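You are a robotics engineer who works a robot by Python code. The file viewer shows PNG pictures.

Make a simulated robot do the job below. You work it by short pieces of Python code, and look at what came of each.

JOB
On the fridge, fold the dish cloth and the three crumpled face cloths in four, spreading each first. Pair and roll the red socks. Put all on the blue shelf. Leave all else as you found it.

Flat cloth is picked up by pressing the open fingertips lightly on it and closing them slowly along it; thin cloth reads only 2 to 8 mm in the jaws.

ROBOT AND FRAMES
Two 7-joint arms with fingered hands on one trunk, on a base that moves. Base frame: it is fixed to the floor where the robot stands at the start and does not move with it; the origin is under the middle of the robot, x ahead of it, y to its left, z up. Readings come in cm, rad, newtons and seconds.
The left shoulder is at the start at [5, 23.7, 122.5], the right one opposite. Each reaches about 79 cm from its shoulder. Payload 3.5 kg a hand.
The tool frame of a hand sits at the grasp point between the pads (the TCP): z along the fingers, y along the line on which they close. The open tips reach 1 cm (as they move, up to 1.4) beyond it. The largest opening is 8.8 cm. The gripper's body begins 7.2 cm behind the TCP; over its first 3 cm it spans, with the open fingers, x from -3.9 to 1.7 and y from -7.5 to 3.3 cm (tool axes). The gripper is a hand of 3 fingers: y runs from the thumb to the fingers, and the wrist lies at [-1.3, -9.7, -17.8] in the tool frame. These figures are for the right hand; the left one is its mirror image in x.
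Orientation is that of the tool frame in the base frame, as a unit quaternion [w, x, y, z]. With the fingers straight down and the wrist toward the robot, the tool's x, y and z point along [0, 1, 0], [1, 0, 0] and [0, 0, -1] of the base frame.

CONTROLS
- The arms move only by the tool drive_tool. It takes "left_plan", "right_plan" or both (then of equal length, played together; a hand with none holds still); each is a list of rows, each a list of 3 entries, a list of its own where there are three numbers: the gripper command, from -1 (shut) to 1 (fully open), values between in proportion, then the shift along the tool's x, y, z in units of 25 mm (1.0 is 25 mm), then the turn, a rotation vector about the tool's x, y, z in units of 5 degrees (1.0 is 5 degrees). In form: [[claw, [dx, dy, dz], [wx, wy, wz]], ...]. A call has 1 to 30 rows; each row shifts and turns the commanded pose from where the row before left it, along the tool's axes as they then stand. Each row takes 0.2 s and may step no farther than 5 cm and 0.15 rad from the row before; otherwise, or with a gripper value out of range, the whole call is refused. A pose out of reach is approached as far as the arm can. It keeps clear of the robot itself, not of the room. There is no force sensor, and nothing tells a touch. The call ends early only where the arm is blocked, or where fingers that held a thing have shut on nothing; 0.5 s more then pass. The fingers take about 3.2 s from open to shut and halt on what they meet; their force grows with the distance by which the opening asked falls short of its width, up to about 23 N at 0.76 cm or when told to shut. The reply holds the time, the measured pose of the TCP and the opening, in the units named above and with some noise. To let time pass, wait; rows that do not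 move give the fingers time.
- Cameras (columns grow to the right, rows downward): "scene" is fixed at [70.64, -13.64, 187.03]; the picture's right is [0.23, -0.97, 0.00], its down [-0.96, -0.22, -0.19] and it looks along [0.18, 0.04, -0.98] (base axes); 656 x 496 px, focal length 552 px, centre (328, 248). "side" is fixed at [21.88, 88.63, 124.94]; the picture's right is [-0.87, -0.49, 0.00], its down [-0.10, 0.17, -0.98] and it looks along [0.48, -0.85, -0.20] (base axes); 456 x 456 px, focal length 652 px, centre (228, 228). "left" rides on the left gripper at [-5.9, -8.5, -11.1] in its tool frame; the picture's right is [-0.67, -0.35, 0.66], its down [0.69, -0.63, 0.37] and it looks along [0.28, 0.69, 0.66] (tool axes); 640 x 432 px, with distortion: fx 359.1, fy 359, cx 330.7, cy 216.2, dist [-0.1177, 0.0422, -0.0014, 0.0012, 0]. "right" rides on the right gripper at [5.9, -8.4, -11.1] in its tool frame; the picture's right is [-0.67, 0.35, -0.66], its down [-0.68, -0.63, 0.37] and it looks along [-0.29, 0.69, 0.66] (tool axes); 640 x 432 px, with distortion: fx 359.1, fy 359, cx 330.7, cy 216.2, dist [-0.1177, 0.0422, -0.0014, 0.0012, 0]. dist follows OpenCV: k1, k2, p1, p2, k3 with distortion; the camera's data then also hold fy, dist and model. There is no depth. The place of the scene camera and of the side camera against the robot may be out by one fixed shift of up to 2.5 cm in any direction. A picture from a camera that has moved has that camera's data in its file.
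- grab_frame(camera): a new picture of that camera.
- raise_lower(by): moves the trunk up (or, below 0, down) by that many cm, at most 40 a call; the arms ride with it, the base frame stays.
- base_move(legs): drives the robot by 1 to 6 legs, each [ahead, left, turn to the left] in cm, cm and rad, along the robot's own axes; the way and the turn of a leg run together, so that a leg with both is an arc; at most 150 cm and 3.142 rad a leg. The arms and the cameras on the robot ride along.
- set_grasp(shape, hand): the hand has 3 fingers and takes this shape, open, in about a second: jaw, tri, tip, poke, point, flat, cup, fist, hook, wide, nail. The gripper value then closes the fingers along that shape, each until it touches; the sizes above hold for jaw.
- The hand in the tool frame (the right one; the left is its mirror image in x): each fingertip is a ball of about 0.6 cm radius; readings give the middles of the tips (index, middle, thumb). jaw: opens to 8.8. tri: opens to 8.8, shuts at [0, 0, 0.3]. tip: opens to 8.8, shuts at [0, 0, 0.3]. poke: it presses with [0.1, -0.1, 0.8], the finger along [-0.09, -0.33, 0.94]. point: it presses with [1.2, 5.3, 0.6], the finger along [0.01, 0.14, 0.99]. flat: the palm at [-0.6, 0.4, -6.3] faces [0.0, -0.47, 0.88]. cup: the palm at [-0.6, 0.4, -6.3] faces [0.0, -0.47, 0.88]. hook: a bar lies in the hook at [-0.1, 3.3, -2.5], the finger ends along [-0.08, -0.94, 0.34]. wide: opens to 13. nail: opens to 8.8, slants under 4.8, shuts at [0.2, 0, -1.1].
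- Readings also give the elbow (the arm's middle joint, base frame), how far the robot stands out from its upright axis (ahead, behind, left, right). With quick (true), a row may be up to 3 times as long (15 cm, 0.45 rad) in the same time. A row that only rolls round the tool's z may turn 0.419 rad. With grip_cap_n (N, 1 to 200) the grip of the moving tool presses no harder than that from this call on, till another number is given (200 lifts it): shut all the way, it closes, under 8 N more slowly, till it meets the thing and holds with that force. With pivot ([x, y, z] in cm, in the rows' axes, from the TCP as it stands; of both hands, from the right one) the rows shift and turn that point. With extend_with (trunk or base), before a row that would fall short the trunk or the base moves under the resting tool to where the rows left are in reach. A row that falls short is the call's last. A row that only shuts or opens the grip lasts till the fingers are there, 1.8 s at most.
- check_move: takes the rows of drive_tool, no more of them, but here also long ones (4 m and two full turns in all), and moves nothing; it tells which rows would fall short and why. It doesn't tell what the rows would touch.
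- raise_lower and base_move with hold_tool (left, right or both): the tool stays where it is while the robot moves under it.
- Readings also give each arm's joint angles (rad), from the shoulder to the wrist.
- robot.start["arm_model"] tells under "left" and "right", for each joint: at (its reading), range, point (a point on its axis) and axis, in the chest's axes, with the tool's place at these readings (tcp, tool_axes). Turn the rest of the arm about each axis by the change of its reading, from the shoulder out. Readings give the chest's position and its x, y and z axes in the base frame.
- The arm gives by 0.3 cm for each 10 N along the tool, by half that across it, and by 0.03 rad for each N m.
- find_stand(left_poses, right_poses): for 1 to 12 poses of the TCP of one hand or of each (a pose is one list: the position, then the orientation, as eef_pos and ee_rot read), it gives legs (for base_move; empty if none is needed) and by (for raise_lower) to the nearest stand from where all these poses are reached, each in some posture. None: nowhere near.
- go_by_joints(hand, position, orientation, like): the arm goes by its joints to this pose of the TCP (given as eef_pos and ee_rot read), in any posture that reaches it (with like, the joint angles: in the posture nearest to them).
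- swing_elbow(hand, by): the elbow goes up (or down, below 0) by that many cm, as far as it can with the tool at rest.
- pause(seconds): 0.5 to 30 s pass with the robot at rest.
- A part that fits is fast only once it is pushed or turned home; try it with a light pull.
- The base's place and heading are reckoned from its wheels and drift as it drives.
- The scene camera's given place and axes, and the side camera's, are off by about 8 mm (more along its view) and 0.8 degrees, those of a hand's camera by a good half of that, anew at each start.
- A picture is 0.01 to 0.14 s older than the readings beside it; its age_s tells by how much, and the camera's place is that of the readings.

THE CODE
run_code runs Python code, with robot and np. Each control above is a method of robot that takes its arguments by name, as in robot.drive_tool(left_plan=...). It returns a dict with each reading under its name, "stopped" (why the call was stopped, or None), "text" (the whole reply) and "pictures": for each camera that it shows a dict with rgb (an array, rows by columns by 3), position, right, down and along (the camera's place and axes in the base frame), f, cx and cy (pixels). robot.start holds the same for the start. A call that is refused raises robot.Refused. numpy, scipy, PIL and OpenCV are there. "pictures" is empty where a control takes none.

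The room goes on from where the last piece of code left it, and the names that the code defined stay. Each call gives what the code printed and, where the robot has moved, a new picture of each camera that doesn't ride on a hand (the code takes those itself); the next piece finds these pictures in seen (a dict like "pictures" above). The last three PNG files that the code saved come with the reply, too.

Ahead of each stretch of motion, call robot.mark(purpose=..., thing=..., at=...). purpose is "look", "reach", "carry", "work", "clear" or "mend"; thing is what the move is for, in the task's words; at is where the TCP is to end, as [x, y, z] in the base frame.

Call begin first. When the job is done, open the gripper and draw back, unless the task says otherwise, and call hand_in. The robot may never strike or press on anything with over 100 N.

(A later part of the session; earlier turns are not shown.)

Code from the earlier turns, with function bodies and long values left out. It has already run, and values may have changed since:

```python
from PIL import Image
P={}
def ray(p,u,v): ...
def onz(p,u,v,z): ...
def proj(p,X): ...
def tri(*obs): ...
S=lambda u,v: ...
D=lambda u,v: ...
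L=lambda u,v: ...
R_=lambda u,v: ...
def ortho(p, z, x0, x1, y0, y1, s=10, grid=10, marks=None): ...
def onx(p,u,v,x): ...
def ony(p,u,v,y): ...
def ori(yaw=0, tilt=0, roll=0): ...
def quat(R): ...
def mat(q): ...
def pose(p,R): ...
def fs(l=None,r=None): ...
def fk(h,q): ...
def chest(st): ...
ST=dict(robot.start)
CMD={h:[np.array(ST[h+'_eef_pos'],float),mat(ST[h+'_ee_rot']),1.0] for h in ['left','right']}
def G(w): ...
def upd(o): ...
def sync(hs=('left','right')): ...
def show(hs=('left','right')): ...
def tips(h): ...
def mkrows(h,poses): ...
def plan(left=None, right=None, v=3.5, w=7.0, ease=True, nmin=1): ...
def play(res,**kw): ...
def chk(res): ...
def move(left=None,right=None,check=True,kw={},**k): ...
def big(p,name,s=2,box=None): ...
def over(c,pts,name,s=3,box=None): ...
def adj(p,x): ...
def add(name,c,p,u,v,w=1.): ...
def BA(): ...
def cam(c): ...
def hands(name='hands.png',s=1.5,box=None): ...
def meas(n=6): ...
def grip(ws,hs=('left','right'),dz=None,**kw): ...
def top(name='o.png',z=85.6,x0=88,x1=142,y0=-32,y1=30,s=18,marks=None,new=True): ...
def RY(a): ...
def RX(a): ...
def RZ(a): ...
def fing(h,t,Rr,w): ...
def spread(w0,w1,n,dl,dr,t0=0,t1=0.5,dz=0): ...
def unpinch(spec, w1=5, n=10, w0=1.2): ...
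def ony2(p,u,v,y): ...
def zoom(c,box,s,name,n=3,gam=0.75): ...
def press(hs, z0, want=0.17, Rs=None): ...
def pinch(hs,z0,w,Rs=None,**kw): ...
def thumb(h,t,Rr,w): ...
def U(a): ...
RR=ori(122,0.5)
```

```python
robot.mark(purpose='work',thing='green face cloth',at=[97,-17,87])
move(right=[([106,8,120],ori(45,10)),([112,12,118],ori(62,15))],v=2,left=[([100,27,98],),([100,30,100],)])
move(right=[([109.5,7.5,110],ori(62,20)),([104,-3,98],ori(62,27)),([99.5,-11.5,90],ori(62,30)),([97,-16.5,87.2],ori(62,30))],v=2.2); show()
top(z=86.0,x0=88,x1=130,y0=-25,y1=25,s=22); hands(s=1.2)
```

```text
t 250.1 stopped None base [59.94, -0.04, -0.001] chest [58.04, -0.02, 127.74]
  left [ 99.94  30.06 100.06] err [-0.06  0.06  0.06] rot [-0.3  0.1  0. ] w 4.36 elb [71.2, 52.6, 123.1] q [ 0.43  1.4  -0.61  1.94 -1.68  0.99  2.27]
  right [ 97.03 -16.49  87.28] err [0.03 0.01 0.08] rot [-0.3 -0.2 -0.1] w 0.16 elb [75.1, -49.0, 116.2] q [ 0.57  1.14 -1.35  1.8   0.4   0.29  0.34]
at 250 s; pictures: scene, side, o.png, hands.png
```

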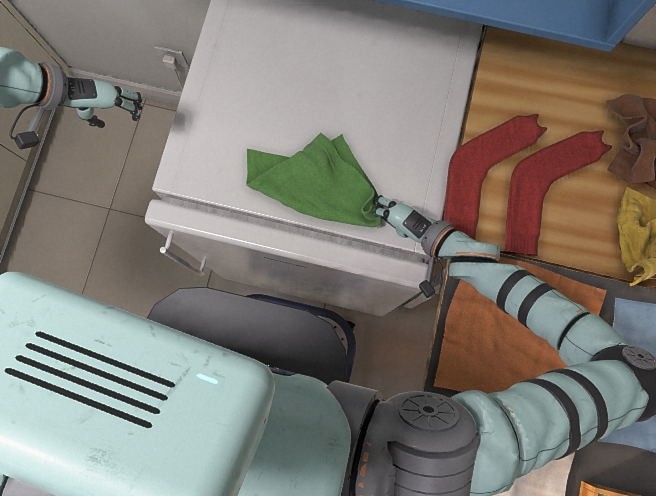

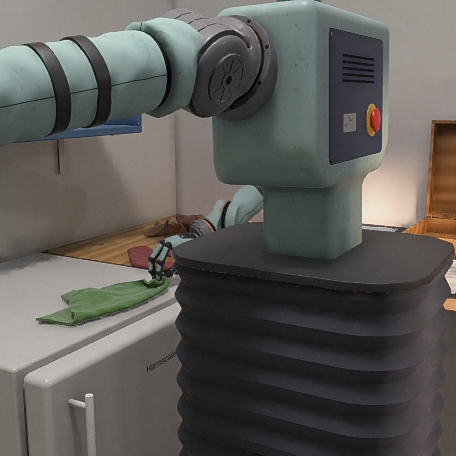

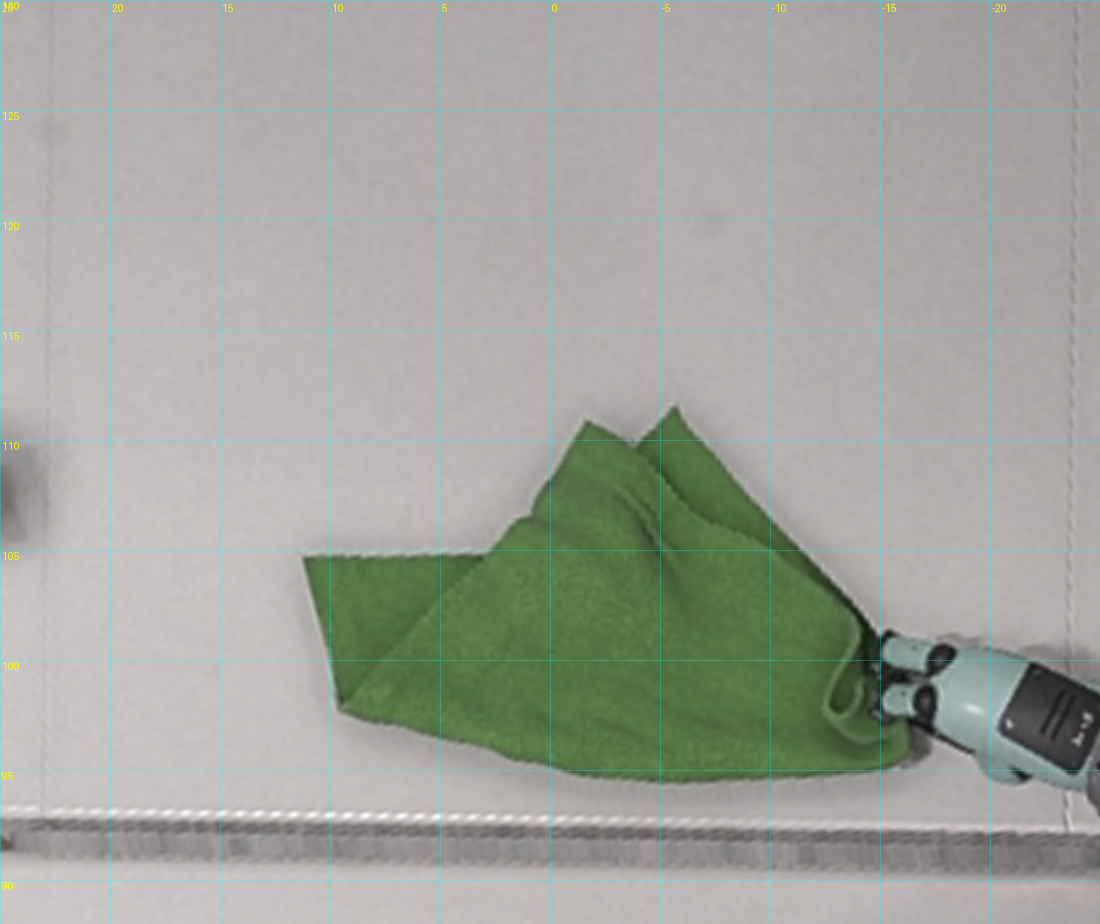

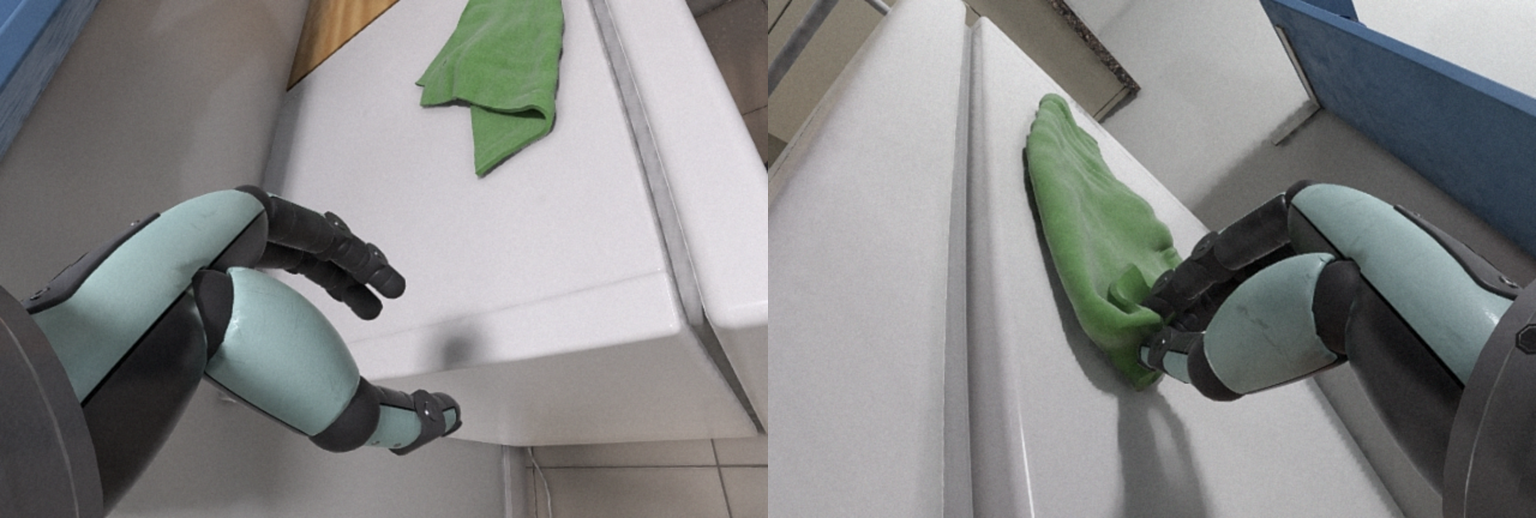

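```python
robot.mark(purpose='reach',thing='green face cloth',at=[108.4,-7.7,86.2])
move(right=[([97.2,-16.3,87.8],None,G(3))],nmin=4,ease=False)
RL=ori(-88,1.0); RR=ori(45,1.2)
move(right=[([97,-18,91],ori(60,25),G(3.8)),([106,-10,92],ori(48,6)),([108.4,-7.7,87.6],RR)],left=[([101,23,96],ori(-70),G(3.8)),([103.4,10,91],RL),([103.6,7.8,87.6],)],v=3); show()
top(z=85.7,x0=88,x1=130,y0=-25,y1=25,s=22)
cam('left');cam('right')
a=ortho(P['left'],85.7,98,114,-1,15,40,grid=2,marks=list(tips('left')));b=ortho(P['right'],85.7,100,116,-15,1,40,grid=2,marks=list(tips('right')))
Image.fromarray(np.hstack([np.array(a),np.array(b)])).save('o2.png')
```

```text
t 254.7 stopped None base [59.94, -0.04, -0.001] chest [58.2, -0.05, 127.75]
  left [103.71   7.9   87.61] err [0.11 0.1  0.01] rot [-0.3 -0.1 -0.1] w 3.84 elb [84.3, 37.7, 111.5] q [ 0.78  0.67 -1.02  1.48 -1.93  1.07  1.97]
  right [108.43  -7.69  87.77] err [0.03 0.01 0.17] rot [ 0.1 -0.2 -0.1] w 3.76 elb [88.1, -37.8, 117.8] q [ 1.05  0.74 -1.47  1.58  0.98 -0.65  0.77]
at 255 s; pictures: scene, side, o.png, o2.png
```

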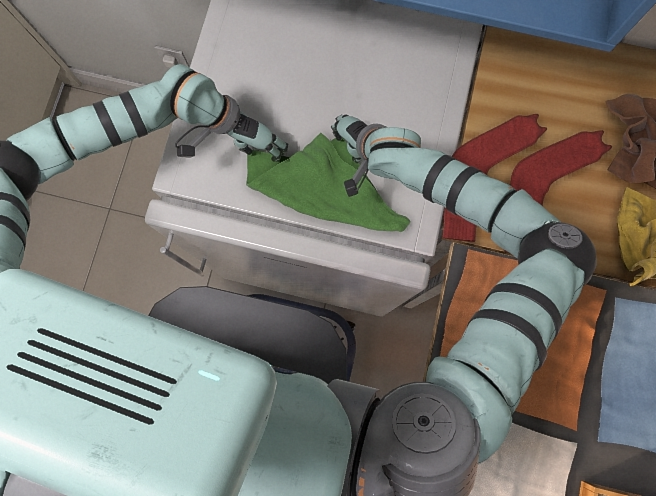

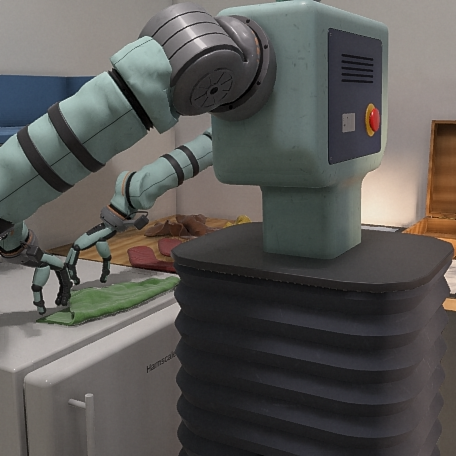

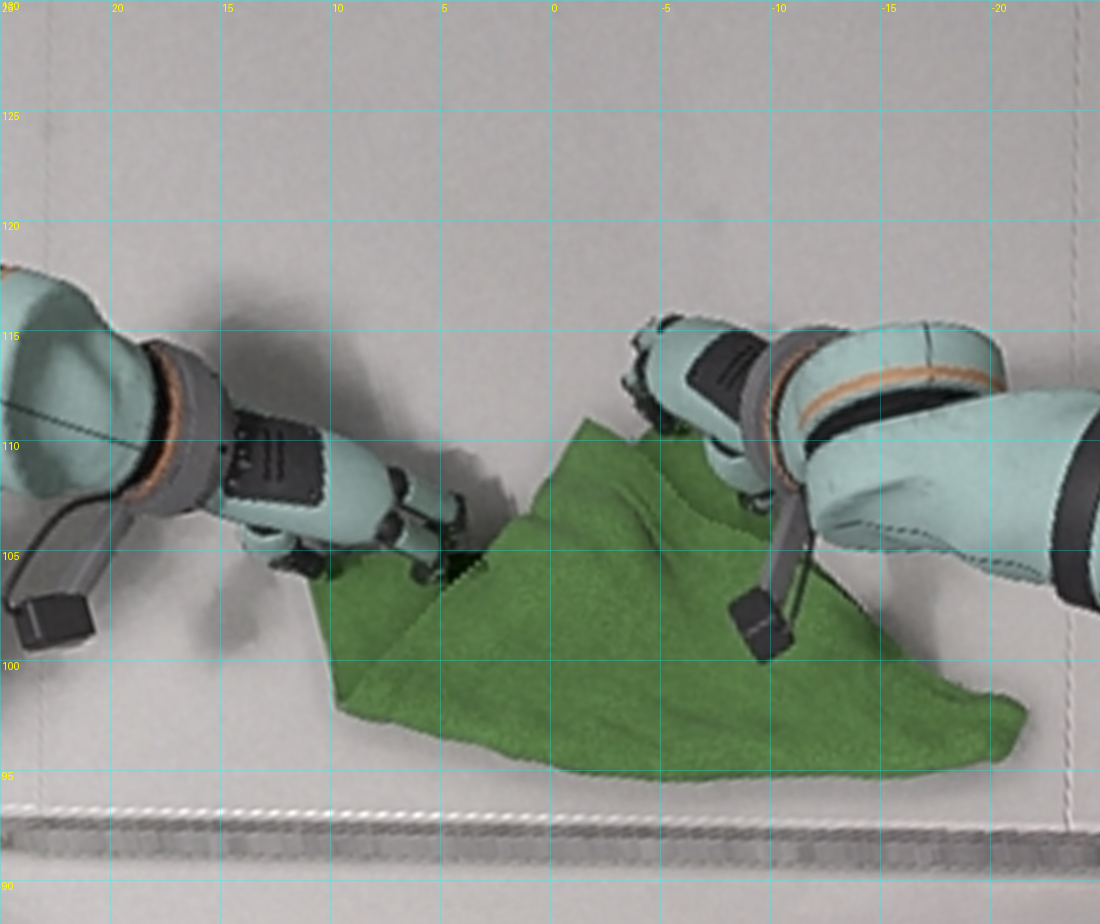

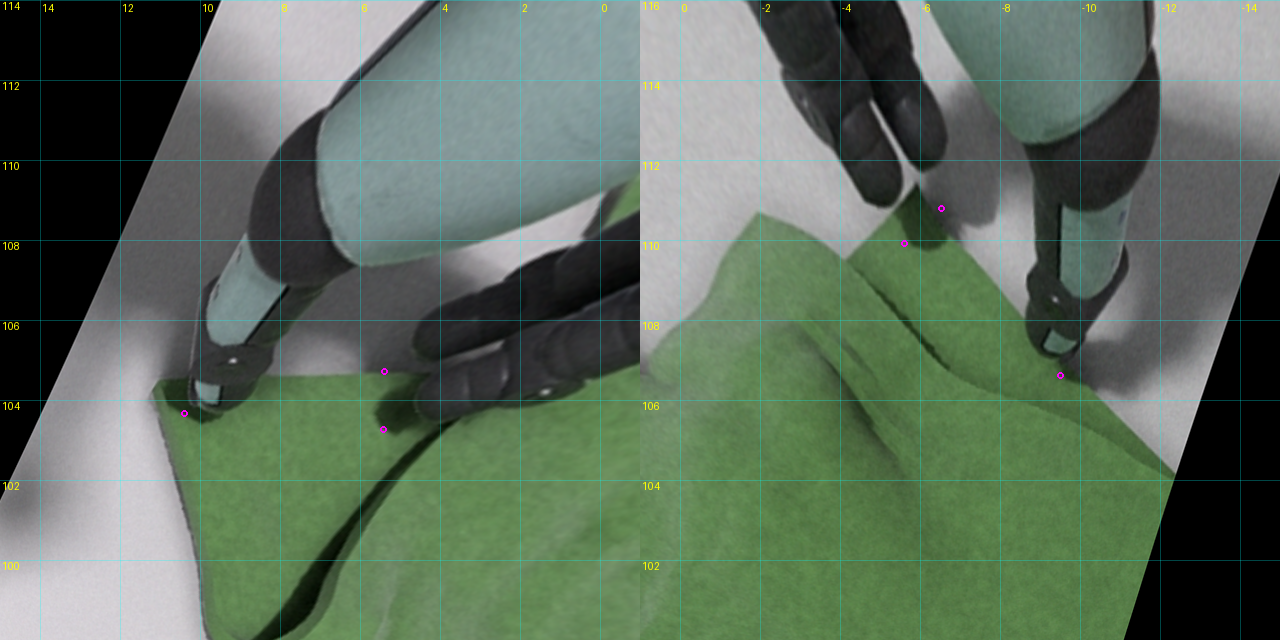

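```python
move(left=[([103.15,7.65,87.0],)],right=[([108.0,-7.2,87.0],)],v=1,ease=False)
pinch(['left','right'],{'left':86.1,'right':85.98},3.8)
robot.mark(purpose='work',thing='green face cloth',at=[97,-11,111])
move(left=[([102.5,8,93],RY(8)@RL),([99.5,9,104],RY(22)@ori(-90)),([97,9.2,112.5],RY(30)@ori(-90))],right=[([106,-8.5,93],RY(8)@ori(35)),([100,-10.5,103],RY(22)@ori(10)),([96,-11.3,110.5],RY(30)@ori(-5))],v=2.4); show()
zoom('side',(0,100,200,340),4.5,'side.png',n=1); hands(s=1.2)
```

```text
press {'left': (86.28, np.float64(0.18)), 'right': (86.23, np.float64(0.25))}
  tips left [[102.76, 5.2, 86.01], [104.23, 5.18, 86.05], [103.18, 10.16, 86.07]]
  tips right [[109.44, -5.08, 85.98], [110.41, -5.98, 85.96], [106.14, -8.99, 85.9]]
t 258.9 stopped None base [59.94, -0.04, -0.001] chest [58.09, -0.06, 127.74]
  left [103.18   7.69  86.21] err [0.03 0.04 0.17] rot [-0.3  0.  -0.1] w 0.72 elb [84.0, 37.4, 110.8] q [ 0.76  0.65 -1.03  1.46 -1.93  1.05  1.96]
  right [108.    -7.19  86.16] err [0.   0.01 0.3 ] rot [ 0.2 -0.3 -0.1] w 0.92 elb [87.8, -37.1, 116.5] q [ 1.02  0.71 -1.47  1.54  0.93 -0.63  0.78]
   [[-0.44, 0.82, 0.2], [0.91, 0.58, 0.09], [-0.21, -0.38, 0.05]]
   [[0.32, 0.77, 0.14], [-0.91, 0.81, 0.2], [-0.01, -0.55, 0.02]]
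right hand would fall short: row 12, 13, 14 (row 12: joint 4 at its end (1 is at the shoulder); short by 1.8 cm and 0.052 rad; the last pose is in reach with the trunk moved by 5.0 cm; with extend_with the robot looks for a place from which the rows are in reach)
left fingertips at the last pose, as now bent (base frame): [[96.6, 8.5, 112.1], [97.8, 8.7, 112.9], [96.8, 9.7, 112.4]]
right fingertips at the last pose, as now bent (base frame): [[96.7, -11.1, 110.9], [96.6, -12.3, 110.8], [95.4, -11.3, 110.3]]
Traceback (most recent call last):
  File "code64", line 5, in <module>
    move(left=[([102.5,8,93],RY(8)@RL),([99.5,9,104],RY(22)@ori(-90)),([97,9.2,112.5],RY(30)@ori(-90))],right=[([106,-8.5,93],RY(8)@ori(35)),([100,-10.5,103],RY(22)@ori(10)),([96,-11.3,110.5],RY(30)@ori(-5))],v=2.4); show()
    ~~~~^^^^^^^^^^^^^^^^^^^^^^^^^^^^^^^^^^^^^^^^^^^^^^^^^^^^^^^^^^^^^^^^^^^^^^^^^^^^^^^^^^^^^^^^^^^^^^^^^^^^^^^^^^^^^^^^^^^^^^^^^^^^^^^^^^^^^^^^^^^^^^^^^^^^^^^^^^^^^^^^^^^^^^^^^^^^^^^^^^^^^^^^^^^^^^^^^^^^^^^^^^^^^^^
  File "code6", line 69, in move
    if check and not chk(res): raise RuntimeError('would fall short')
                               ^^^^^^^^^^^^^^^^^^^^^^^^^^^^^^^^^^^^^^
RuntimeError: would fall short
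at 259 s; pictures: scene, side
```

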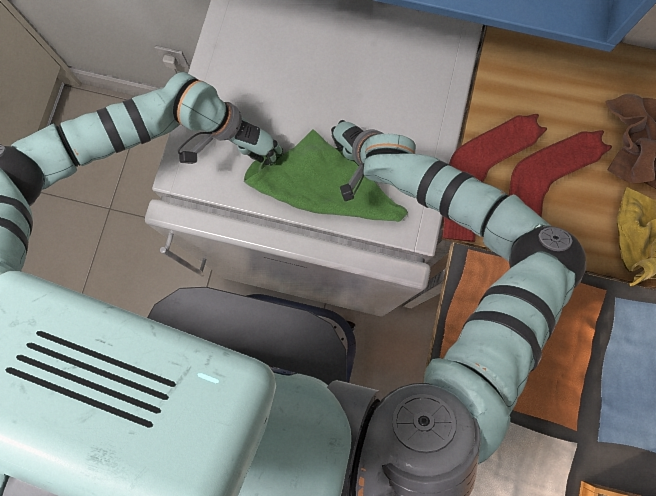

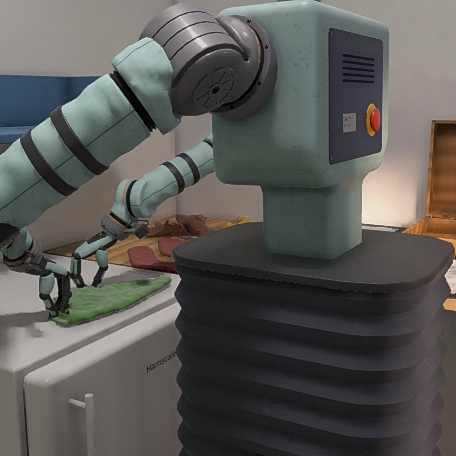

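```python
import time
show(['left','right'])
```

```text
t 258.9 stopped None base [59.94, -0.04, -0.001] chest [58.09, -0.06, 127.74]
  left [103.18   7.69  86.21] err [0.03 0.04 0.17] rot [-0.3  0.  -0.1] w 0.72 elb [84.0, 37.4, 110.8] q [ 0.76  0.65 -1.03  1.46 -1.93  1.05  1.96]
  right [108.    -7.19  86.16] err [0.   0.01 0.3 ] rot [ 0.2 -0.3 -0.1] w 0.92 elb [87.8, -37.1, 116.5] q [ 1.02  0.71 -1.47  1.54  0.93 -0.63  0.78]
at 259 s; pictures: none, as the robot has not moved
```

```python
top('o.png')
RL=CMD['left'][1]; RR=CMD['right'][1]
print(CMD)
for xr,lean in [(96,10),(99,10),(99,20),(100,30),(101,20),(102,20)]:
    res=plan(left=[((xr+2,8.5,95),RY(lean/3)@ori(-89)),((xr+1,9.2,112.5),RY(lean)@ori(-90))],
             right=[((104,-8.5,94),RY(lean/3)@ori(25)),((xr,-11.3,110.5),RY(lean)@ori(-5))])
    print(xr,lean,chk(res))
big(cam('side'),'s.png',2)
```

```text
{'left': [array([103.15,   7.65,  86.04]), array([[ 1.  ,  0.03,  0.  ],
       [ 0.03, -1.  , -0.02],
       [-0.  ,  0.02, -1.  ]]), -1.0], 'right': [array([108.  ,  -7.2 ,  85.86]), array([[-0.71,  0.71,  0.01],
       [ 0.71,  0.71,  0.01],
       [ 0.  ,  0.02, -1.  ]]), -1.0]}
96 10 True
99 10 True
99 20 True
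100 30 True
101 20 True
102 20 True
at 260 s; pictures: scene, side, o.png, s.png
```

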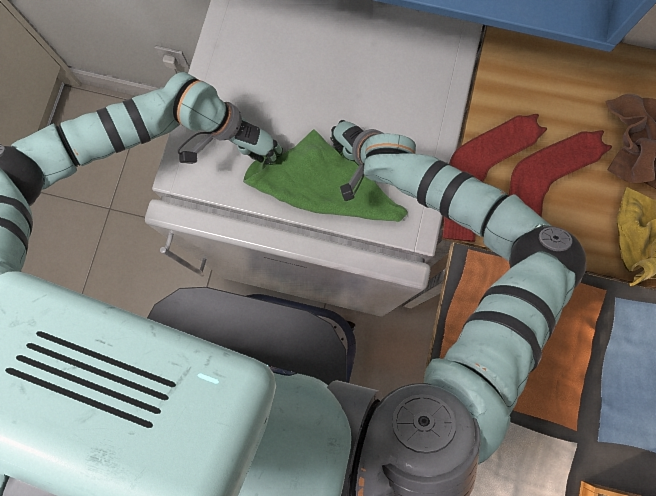

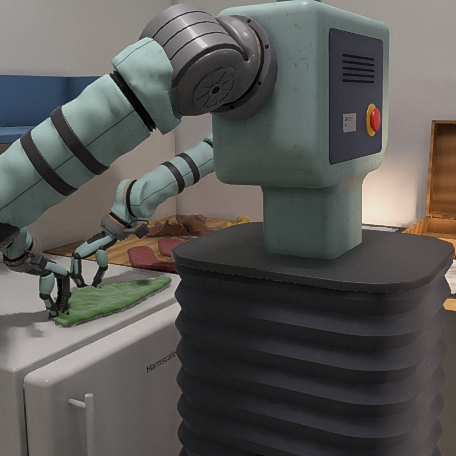

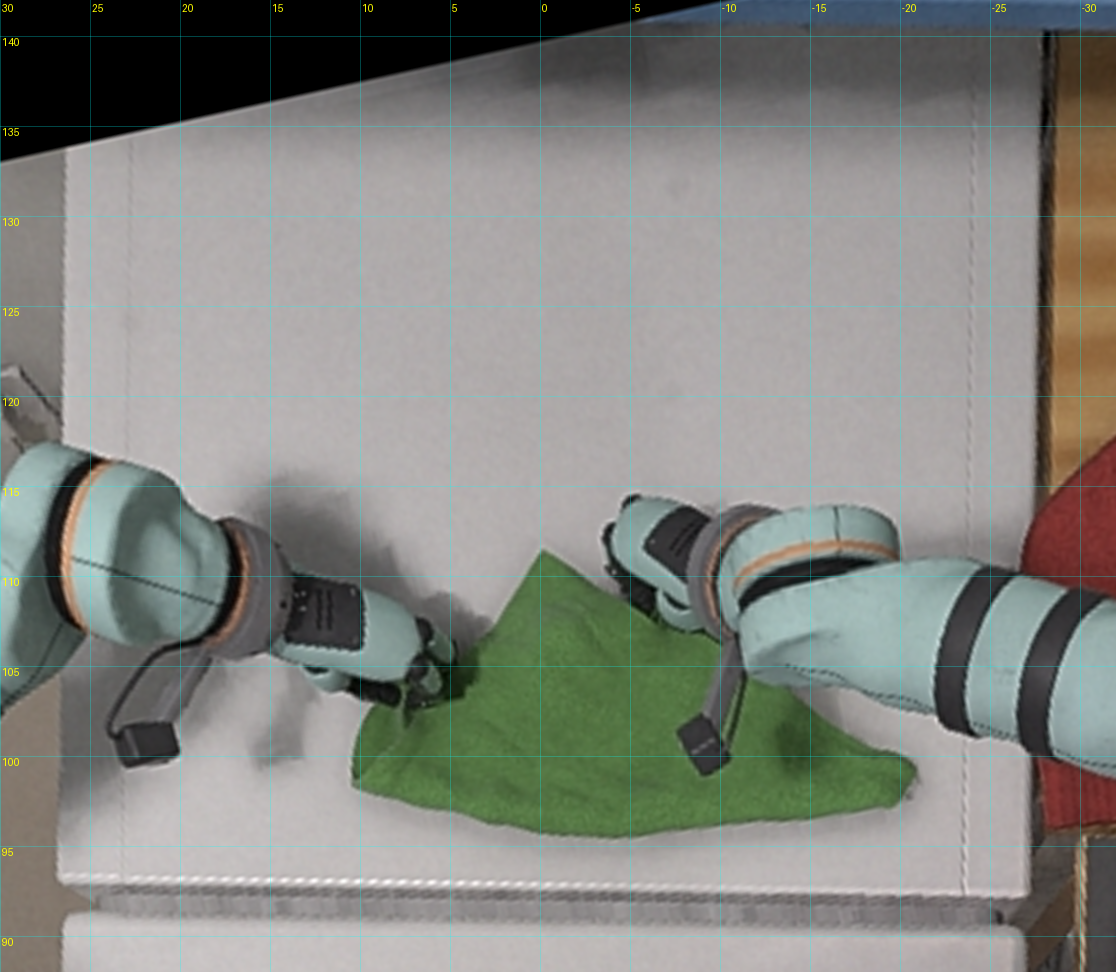

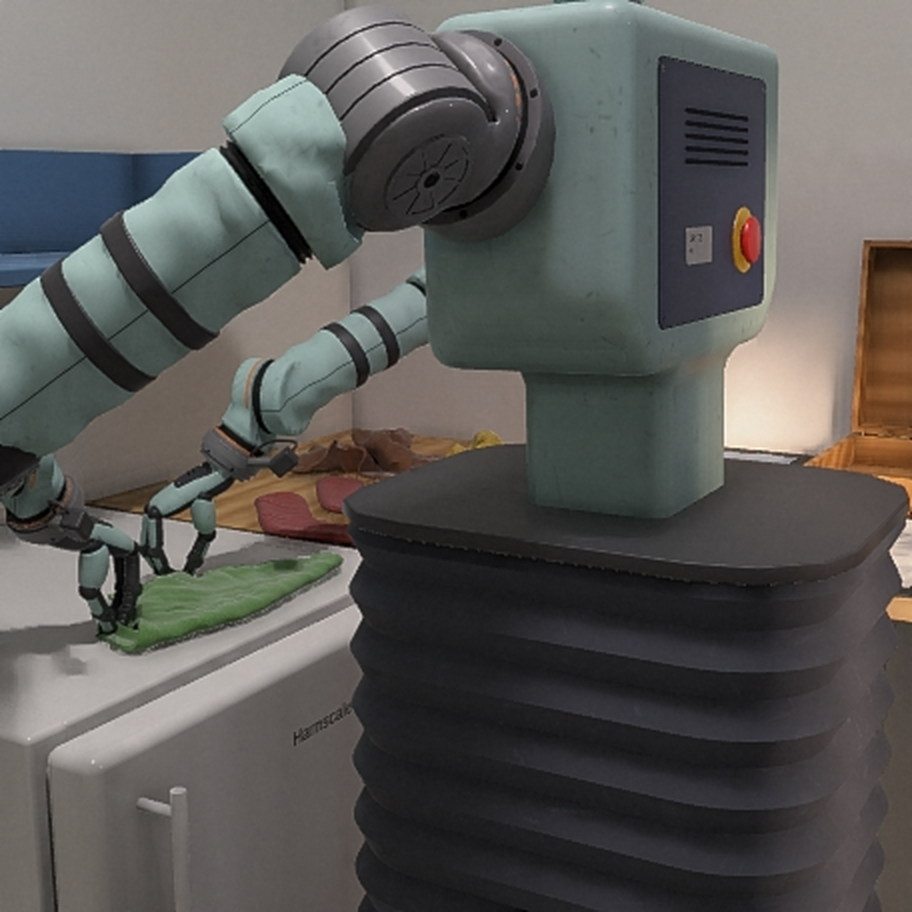

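```python
hands('hands.png',1.5)
zoom('side',(20,230,200,340),6,'s.png')
print(ST['left_fingertips'],ST['right_fingertips'],ST['left_width'],ST['right_width'])
```

```text
[[-0.44, 0.82, 0.2], [0.91, 0.58, 0.09], [-0.21, -0.38, 0.05]] [[0.32, 0.77, 0.14], [-0.91, 0.81, 0.2], [-0.01, -0.55, 0.02]] 0.72 0.92
at 260 s; pictures: hands.png, s.png
```

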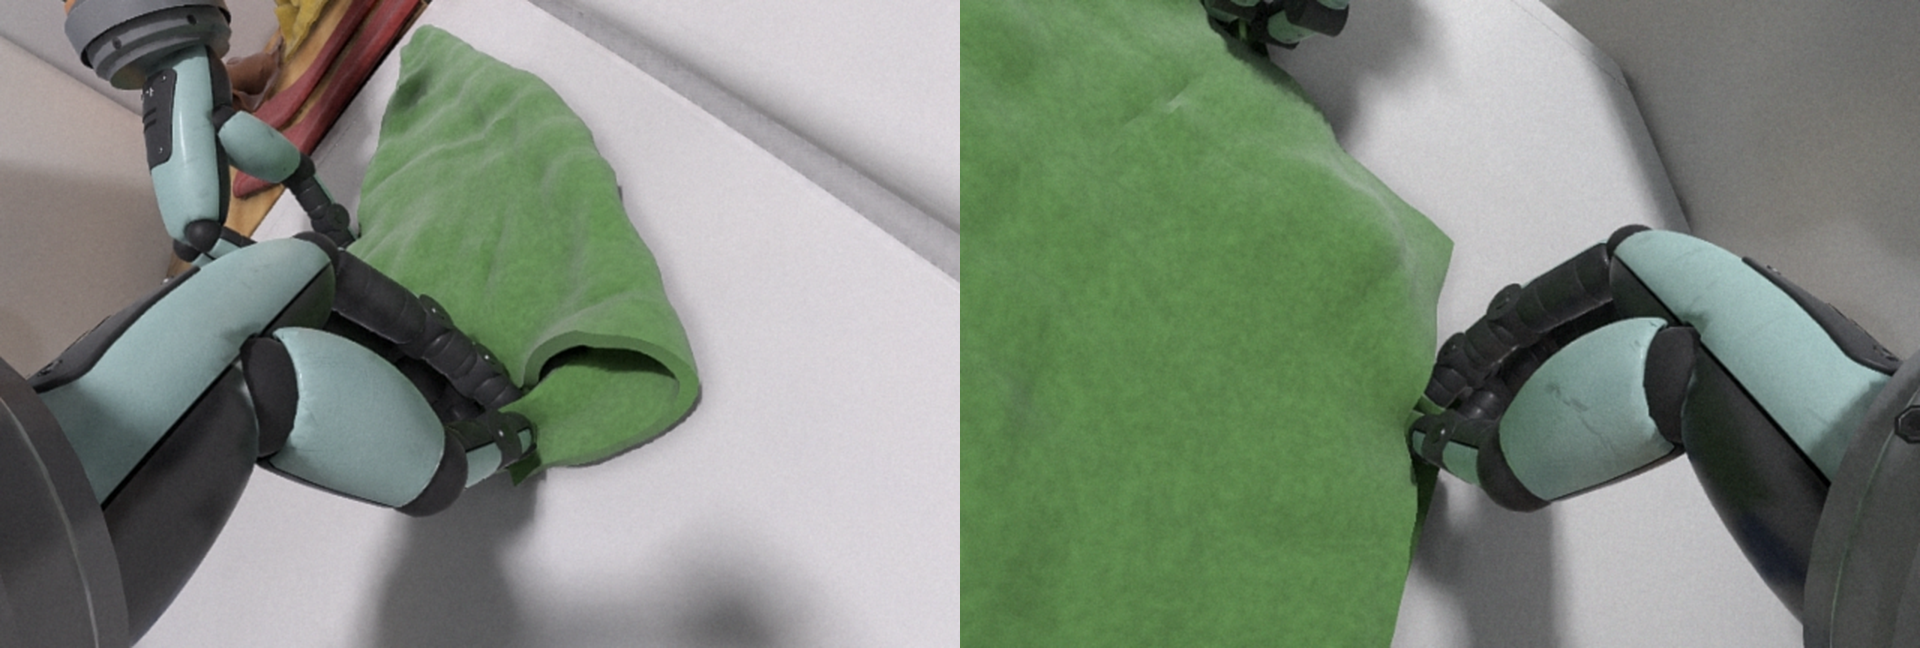

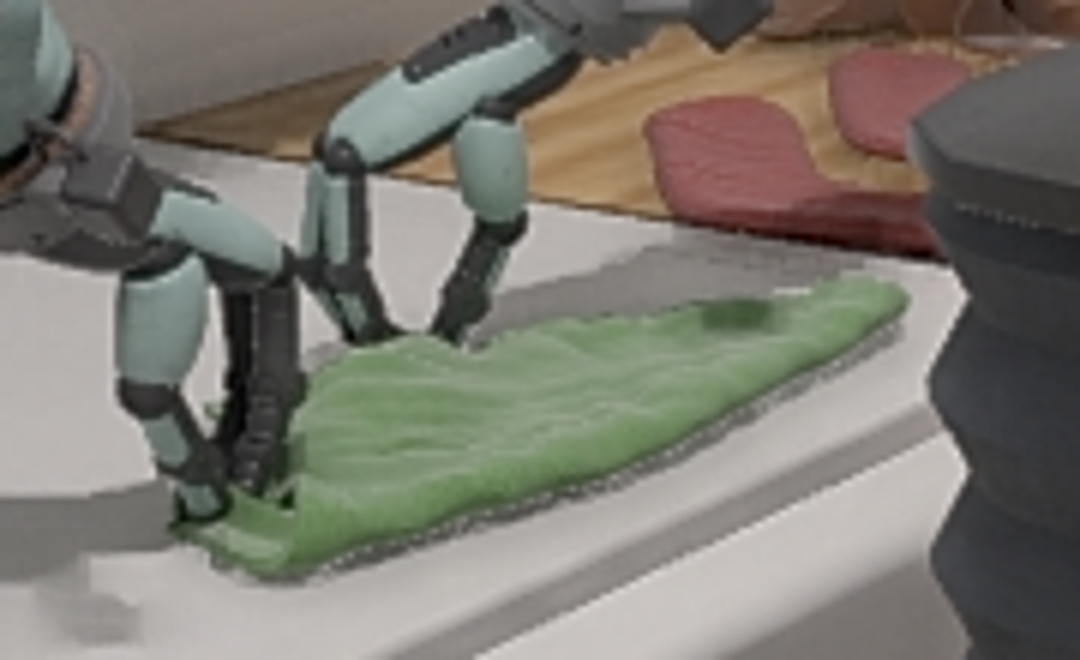

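```python
robot.mark(purpose='work',thing='green face cloth',at=[97,-1,111.5])
move(left=[((103.1,7.7,88),None),((101,8.5,98),RY(5)@ori(-89)),((97,9.2,112.5),RY(20)@ori(-90))],
     right=[((108,-7.25,88),None),((103,-9,97),RY(4)@ori(20)),((96.5,-11.3,110.5),RY(12)@ori(-5))],v=2.6,w=6)
show()
hands('hands.png',1.5)
zoom('side',(0,100,260,360),4,'s.png')
```

```text
t 263.3 stopped None base [59.93, -0.04, -0.001] chest [58.04, 0.1, 127.77]
  left [ 96.9    9.29 112.57] err [-0.1   0.09  0.07] rot [-0.4 -0.1  0.1] w 0.34 elb [83.7, 45.8, 123.8] q [ 1.    1.09 -0.79  2.33 -2.14  1.27  2.51]
  right [ 96.41 -11.02 110.65] err [-0.09  0.28  0.15] rot [ 0.5 -0.1  0.2] w 0.32 elb [74.6, -21.3, 100.3] q [ 0.38 -0.02 -0.46  2.51  0.89 -2.85  1.67]
at 264 s; pictures: scene, side, hands.png, s.png
```

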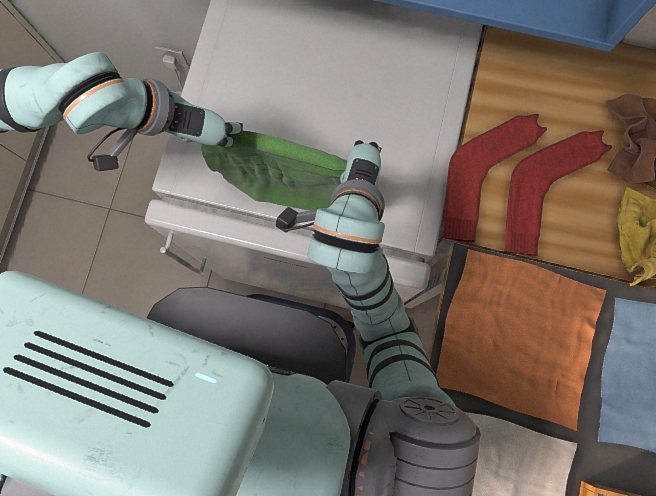

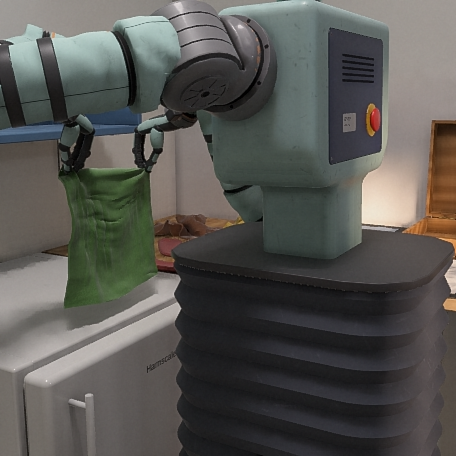

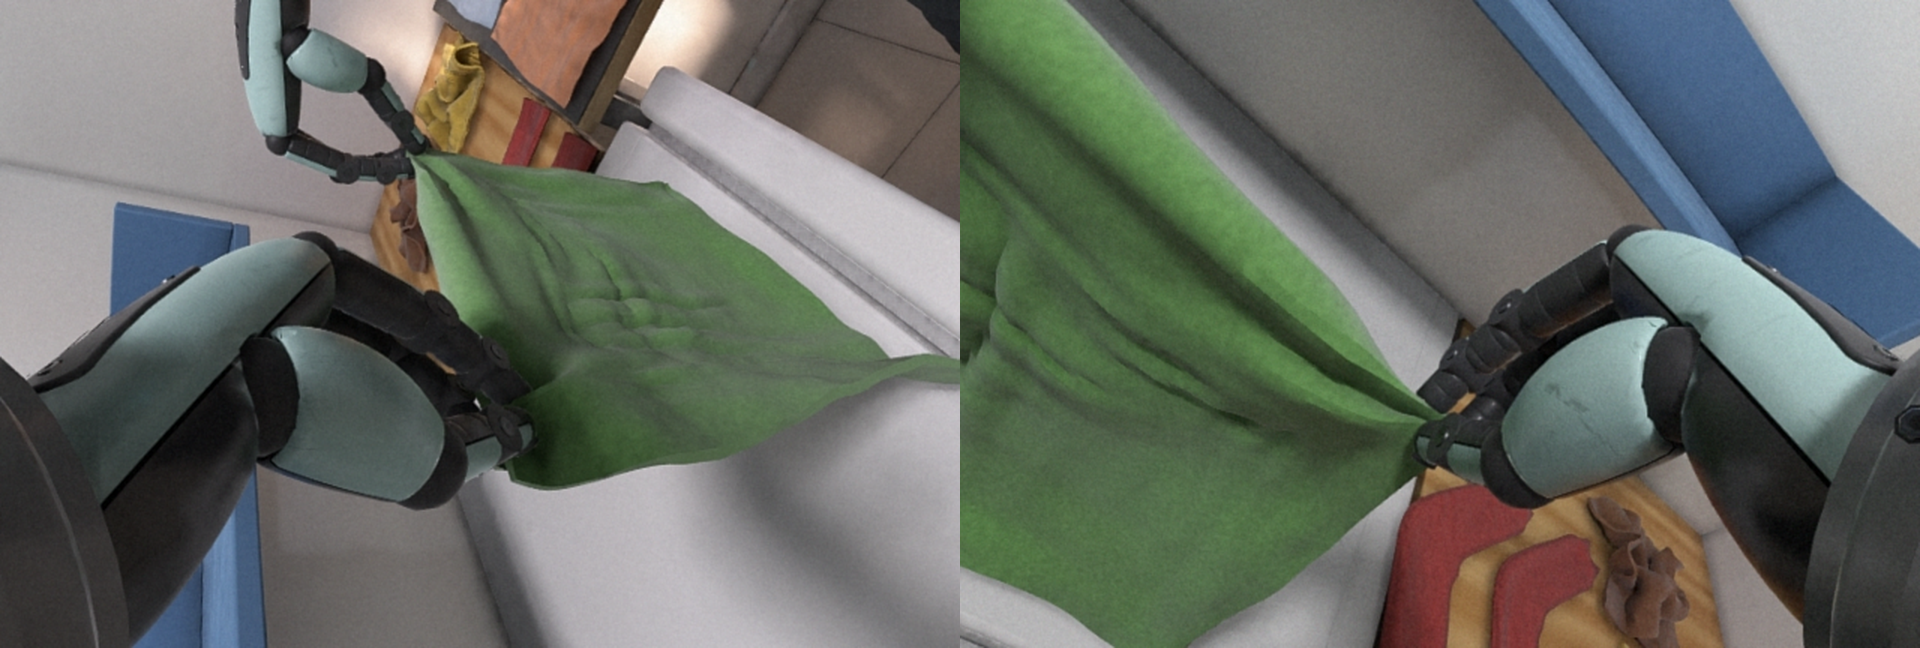

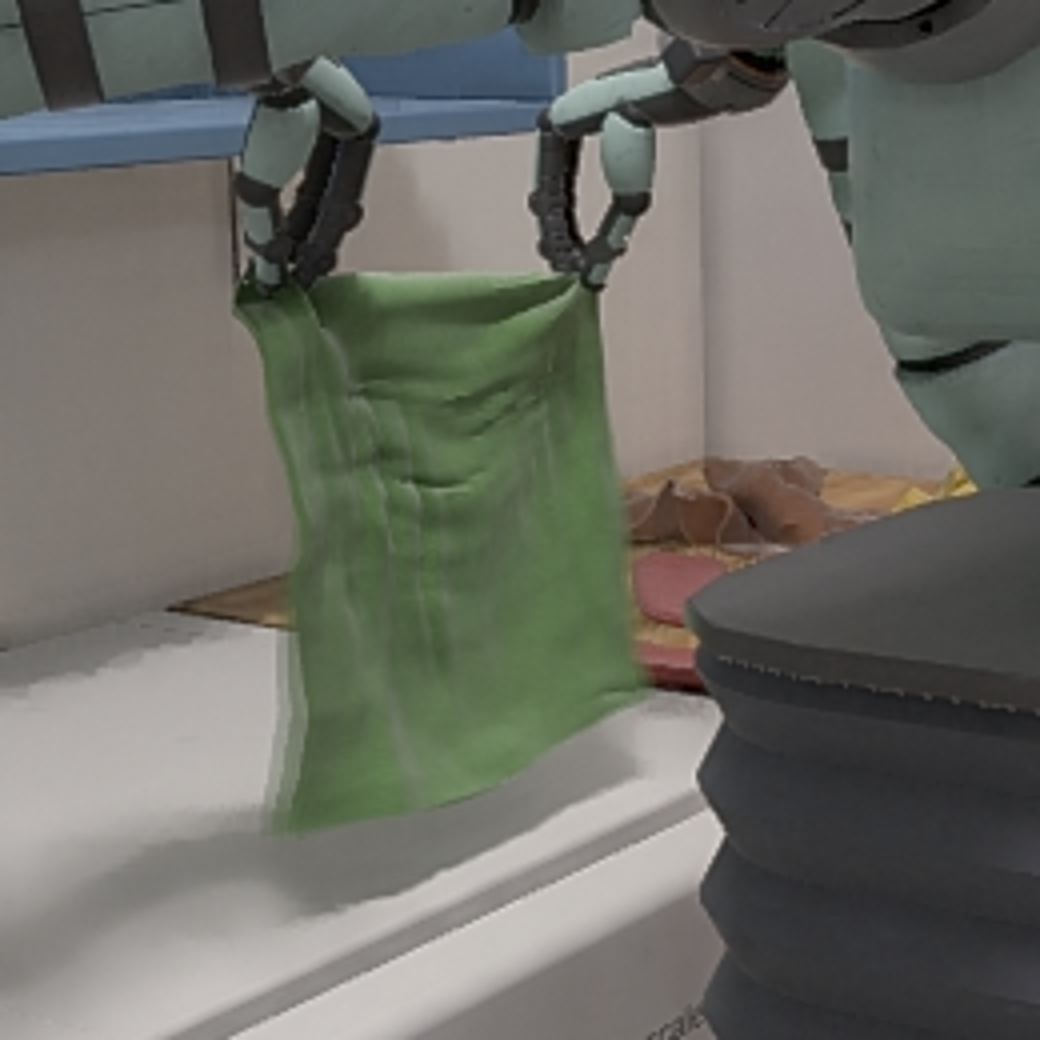

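```python
zoom('scene',(180,100,420,240),5,'z.png')
zoom('side',(40,140,180,320),6,'s.png')
big(cam('right'),'r.png',2)
```

```text
at 266 s; pictures: z.png, s.png, r.png
```

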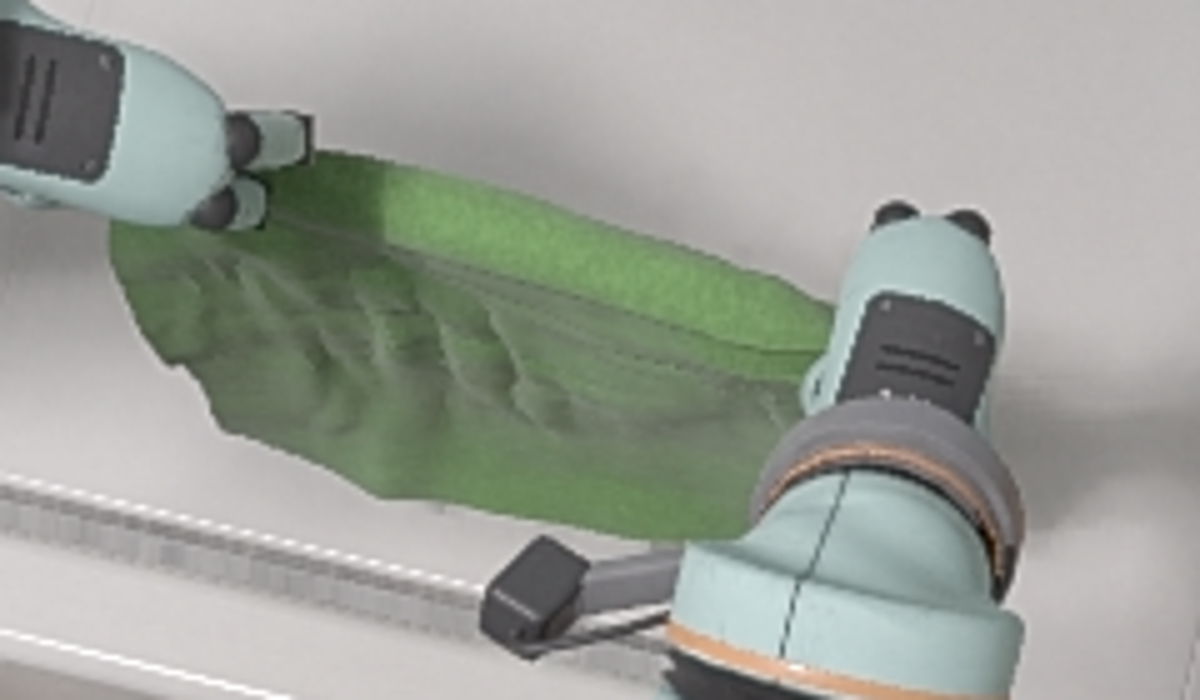

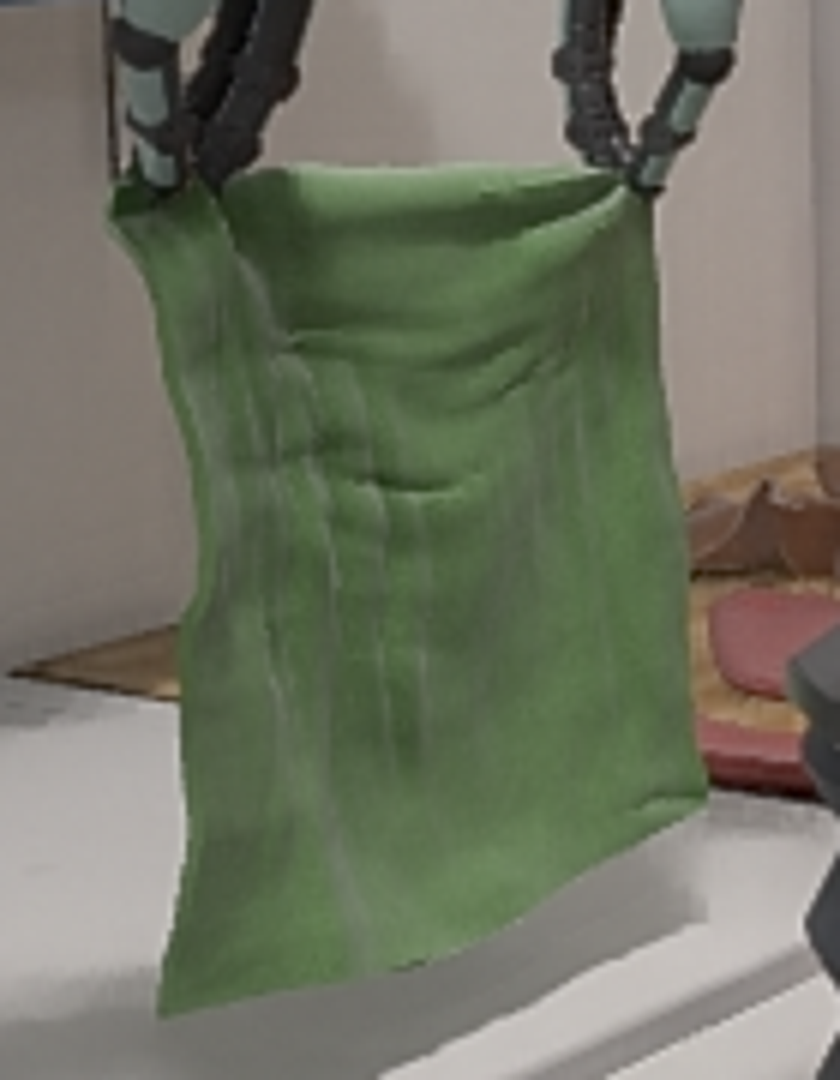

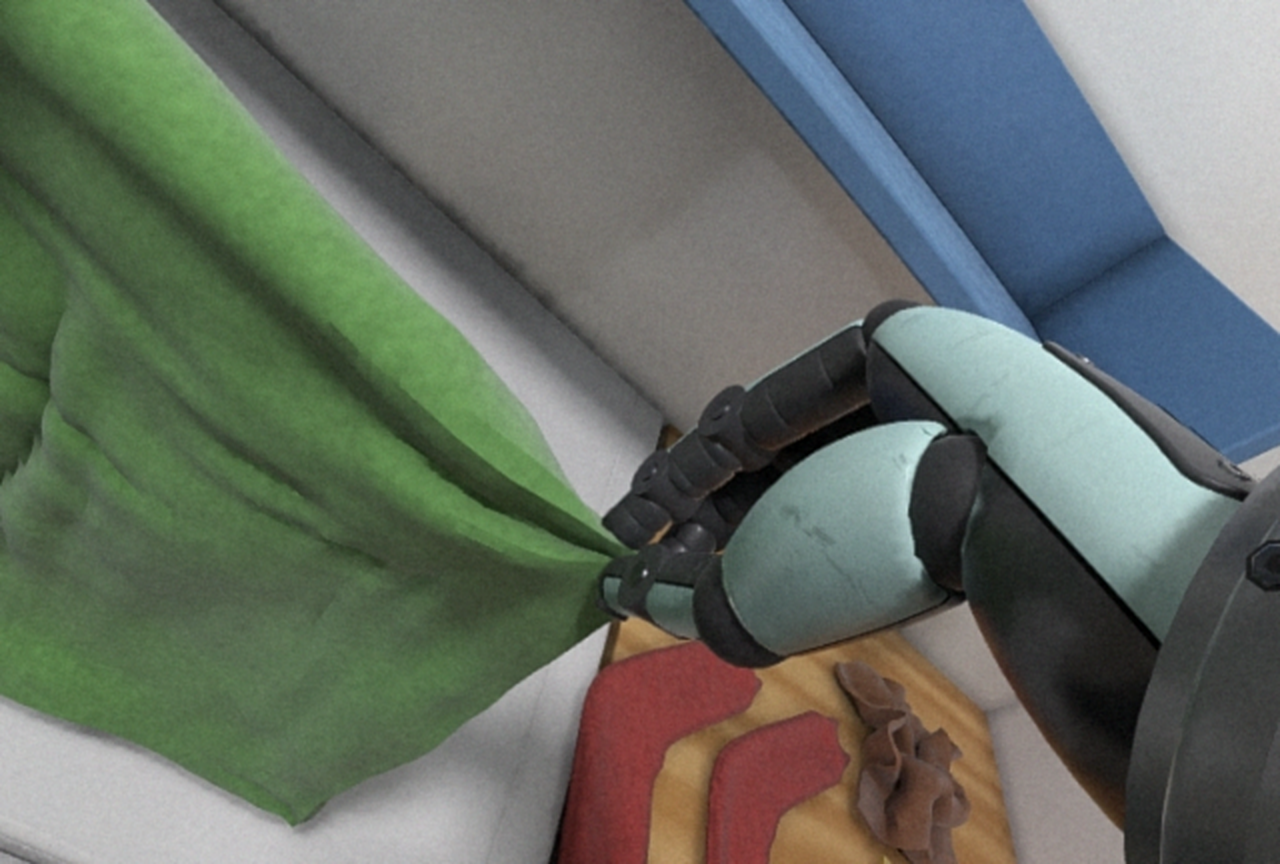

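```python
robot.mark(purpose='work',thing='green face cloth',at=[118,-1,86.4])
move(left=[((98.5,9.2,108),RY(22)@ori(-90)),((107,9.1,98),RY(25)@ori(-90)),((116,9,89.5),RY(22)@ori(-90)),((119,9,86.9),RY(10)@ori(-90))],
     right=[((98,-11.3,106.3),RY(16)@ori(-5)),((106,-11.5,97),RY(24)@ori(-5)),((114.7,-11.7,89.2),RY(22)@ori(-5)),((117.5,-11.8,86.9),RY(6)@ori(-5))],v=2.6,w=6)
show()
hands('hands.png',1.5)
top()
```

```text
t 269.9 stopped None base [59.93, -0.04, -0.001] chest [58.23, -0.1, 127.77]
  left [119.16   8.86  87.08] err [ 0.16 -0.14  0.18] rot [-0.5 -0.2  0.1] w 0.12 elb [90.8, 24.7, 115.3] q [ 1.09  0.29 -0.98  0.46 -1.63  1.14  1.2 ]
  right [117.4  -11.4   87.18] err [-0.1   0.4   0.28] rot [ 0.5 -0.3 -0.3] w 0.0 elb [86.1, -32.2, 110.2] q [ 0.84  0.47 -1.04  1.31  0.57 -1.23  1.58]
at 270 s; pictures: scene, side, hands.png, o.png
```

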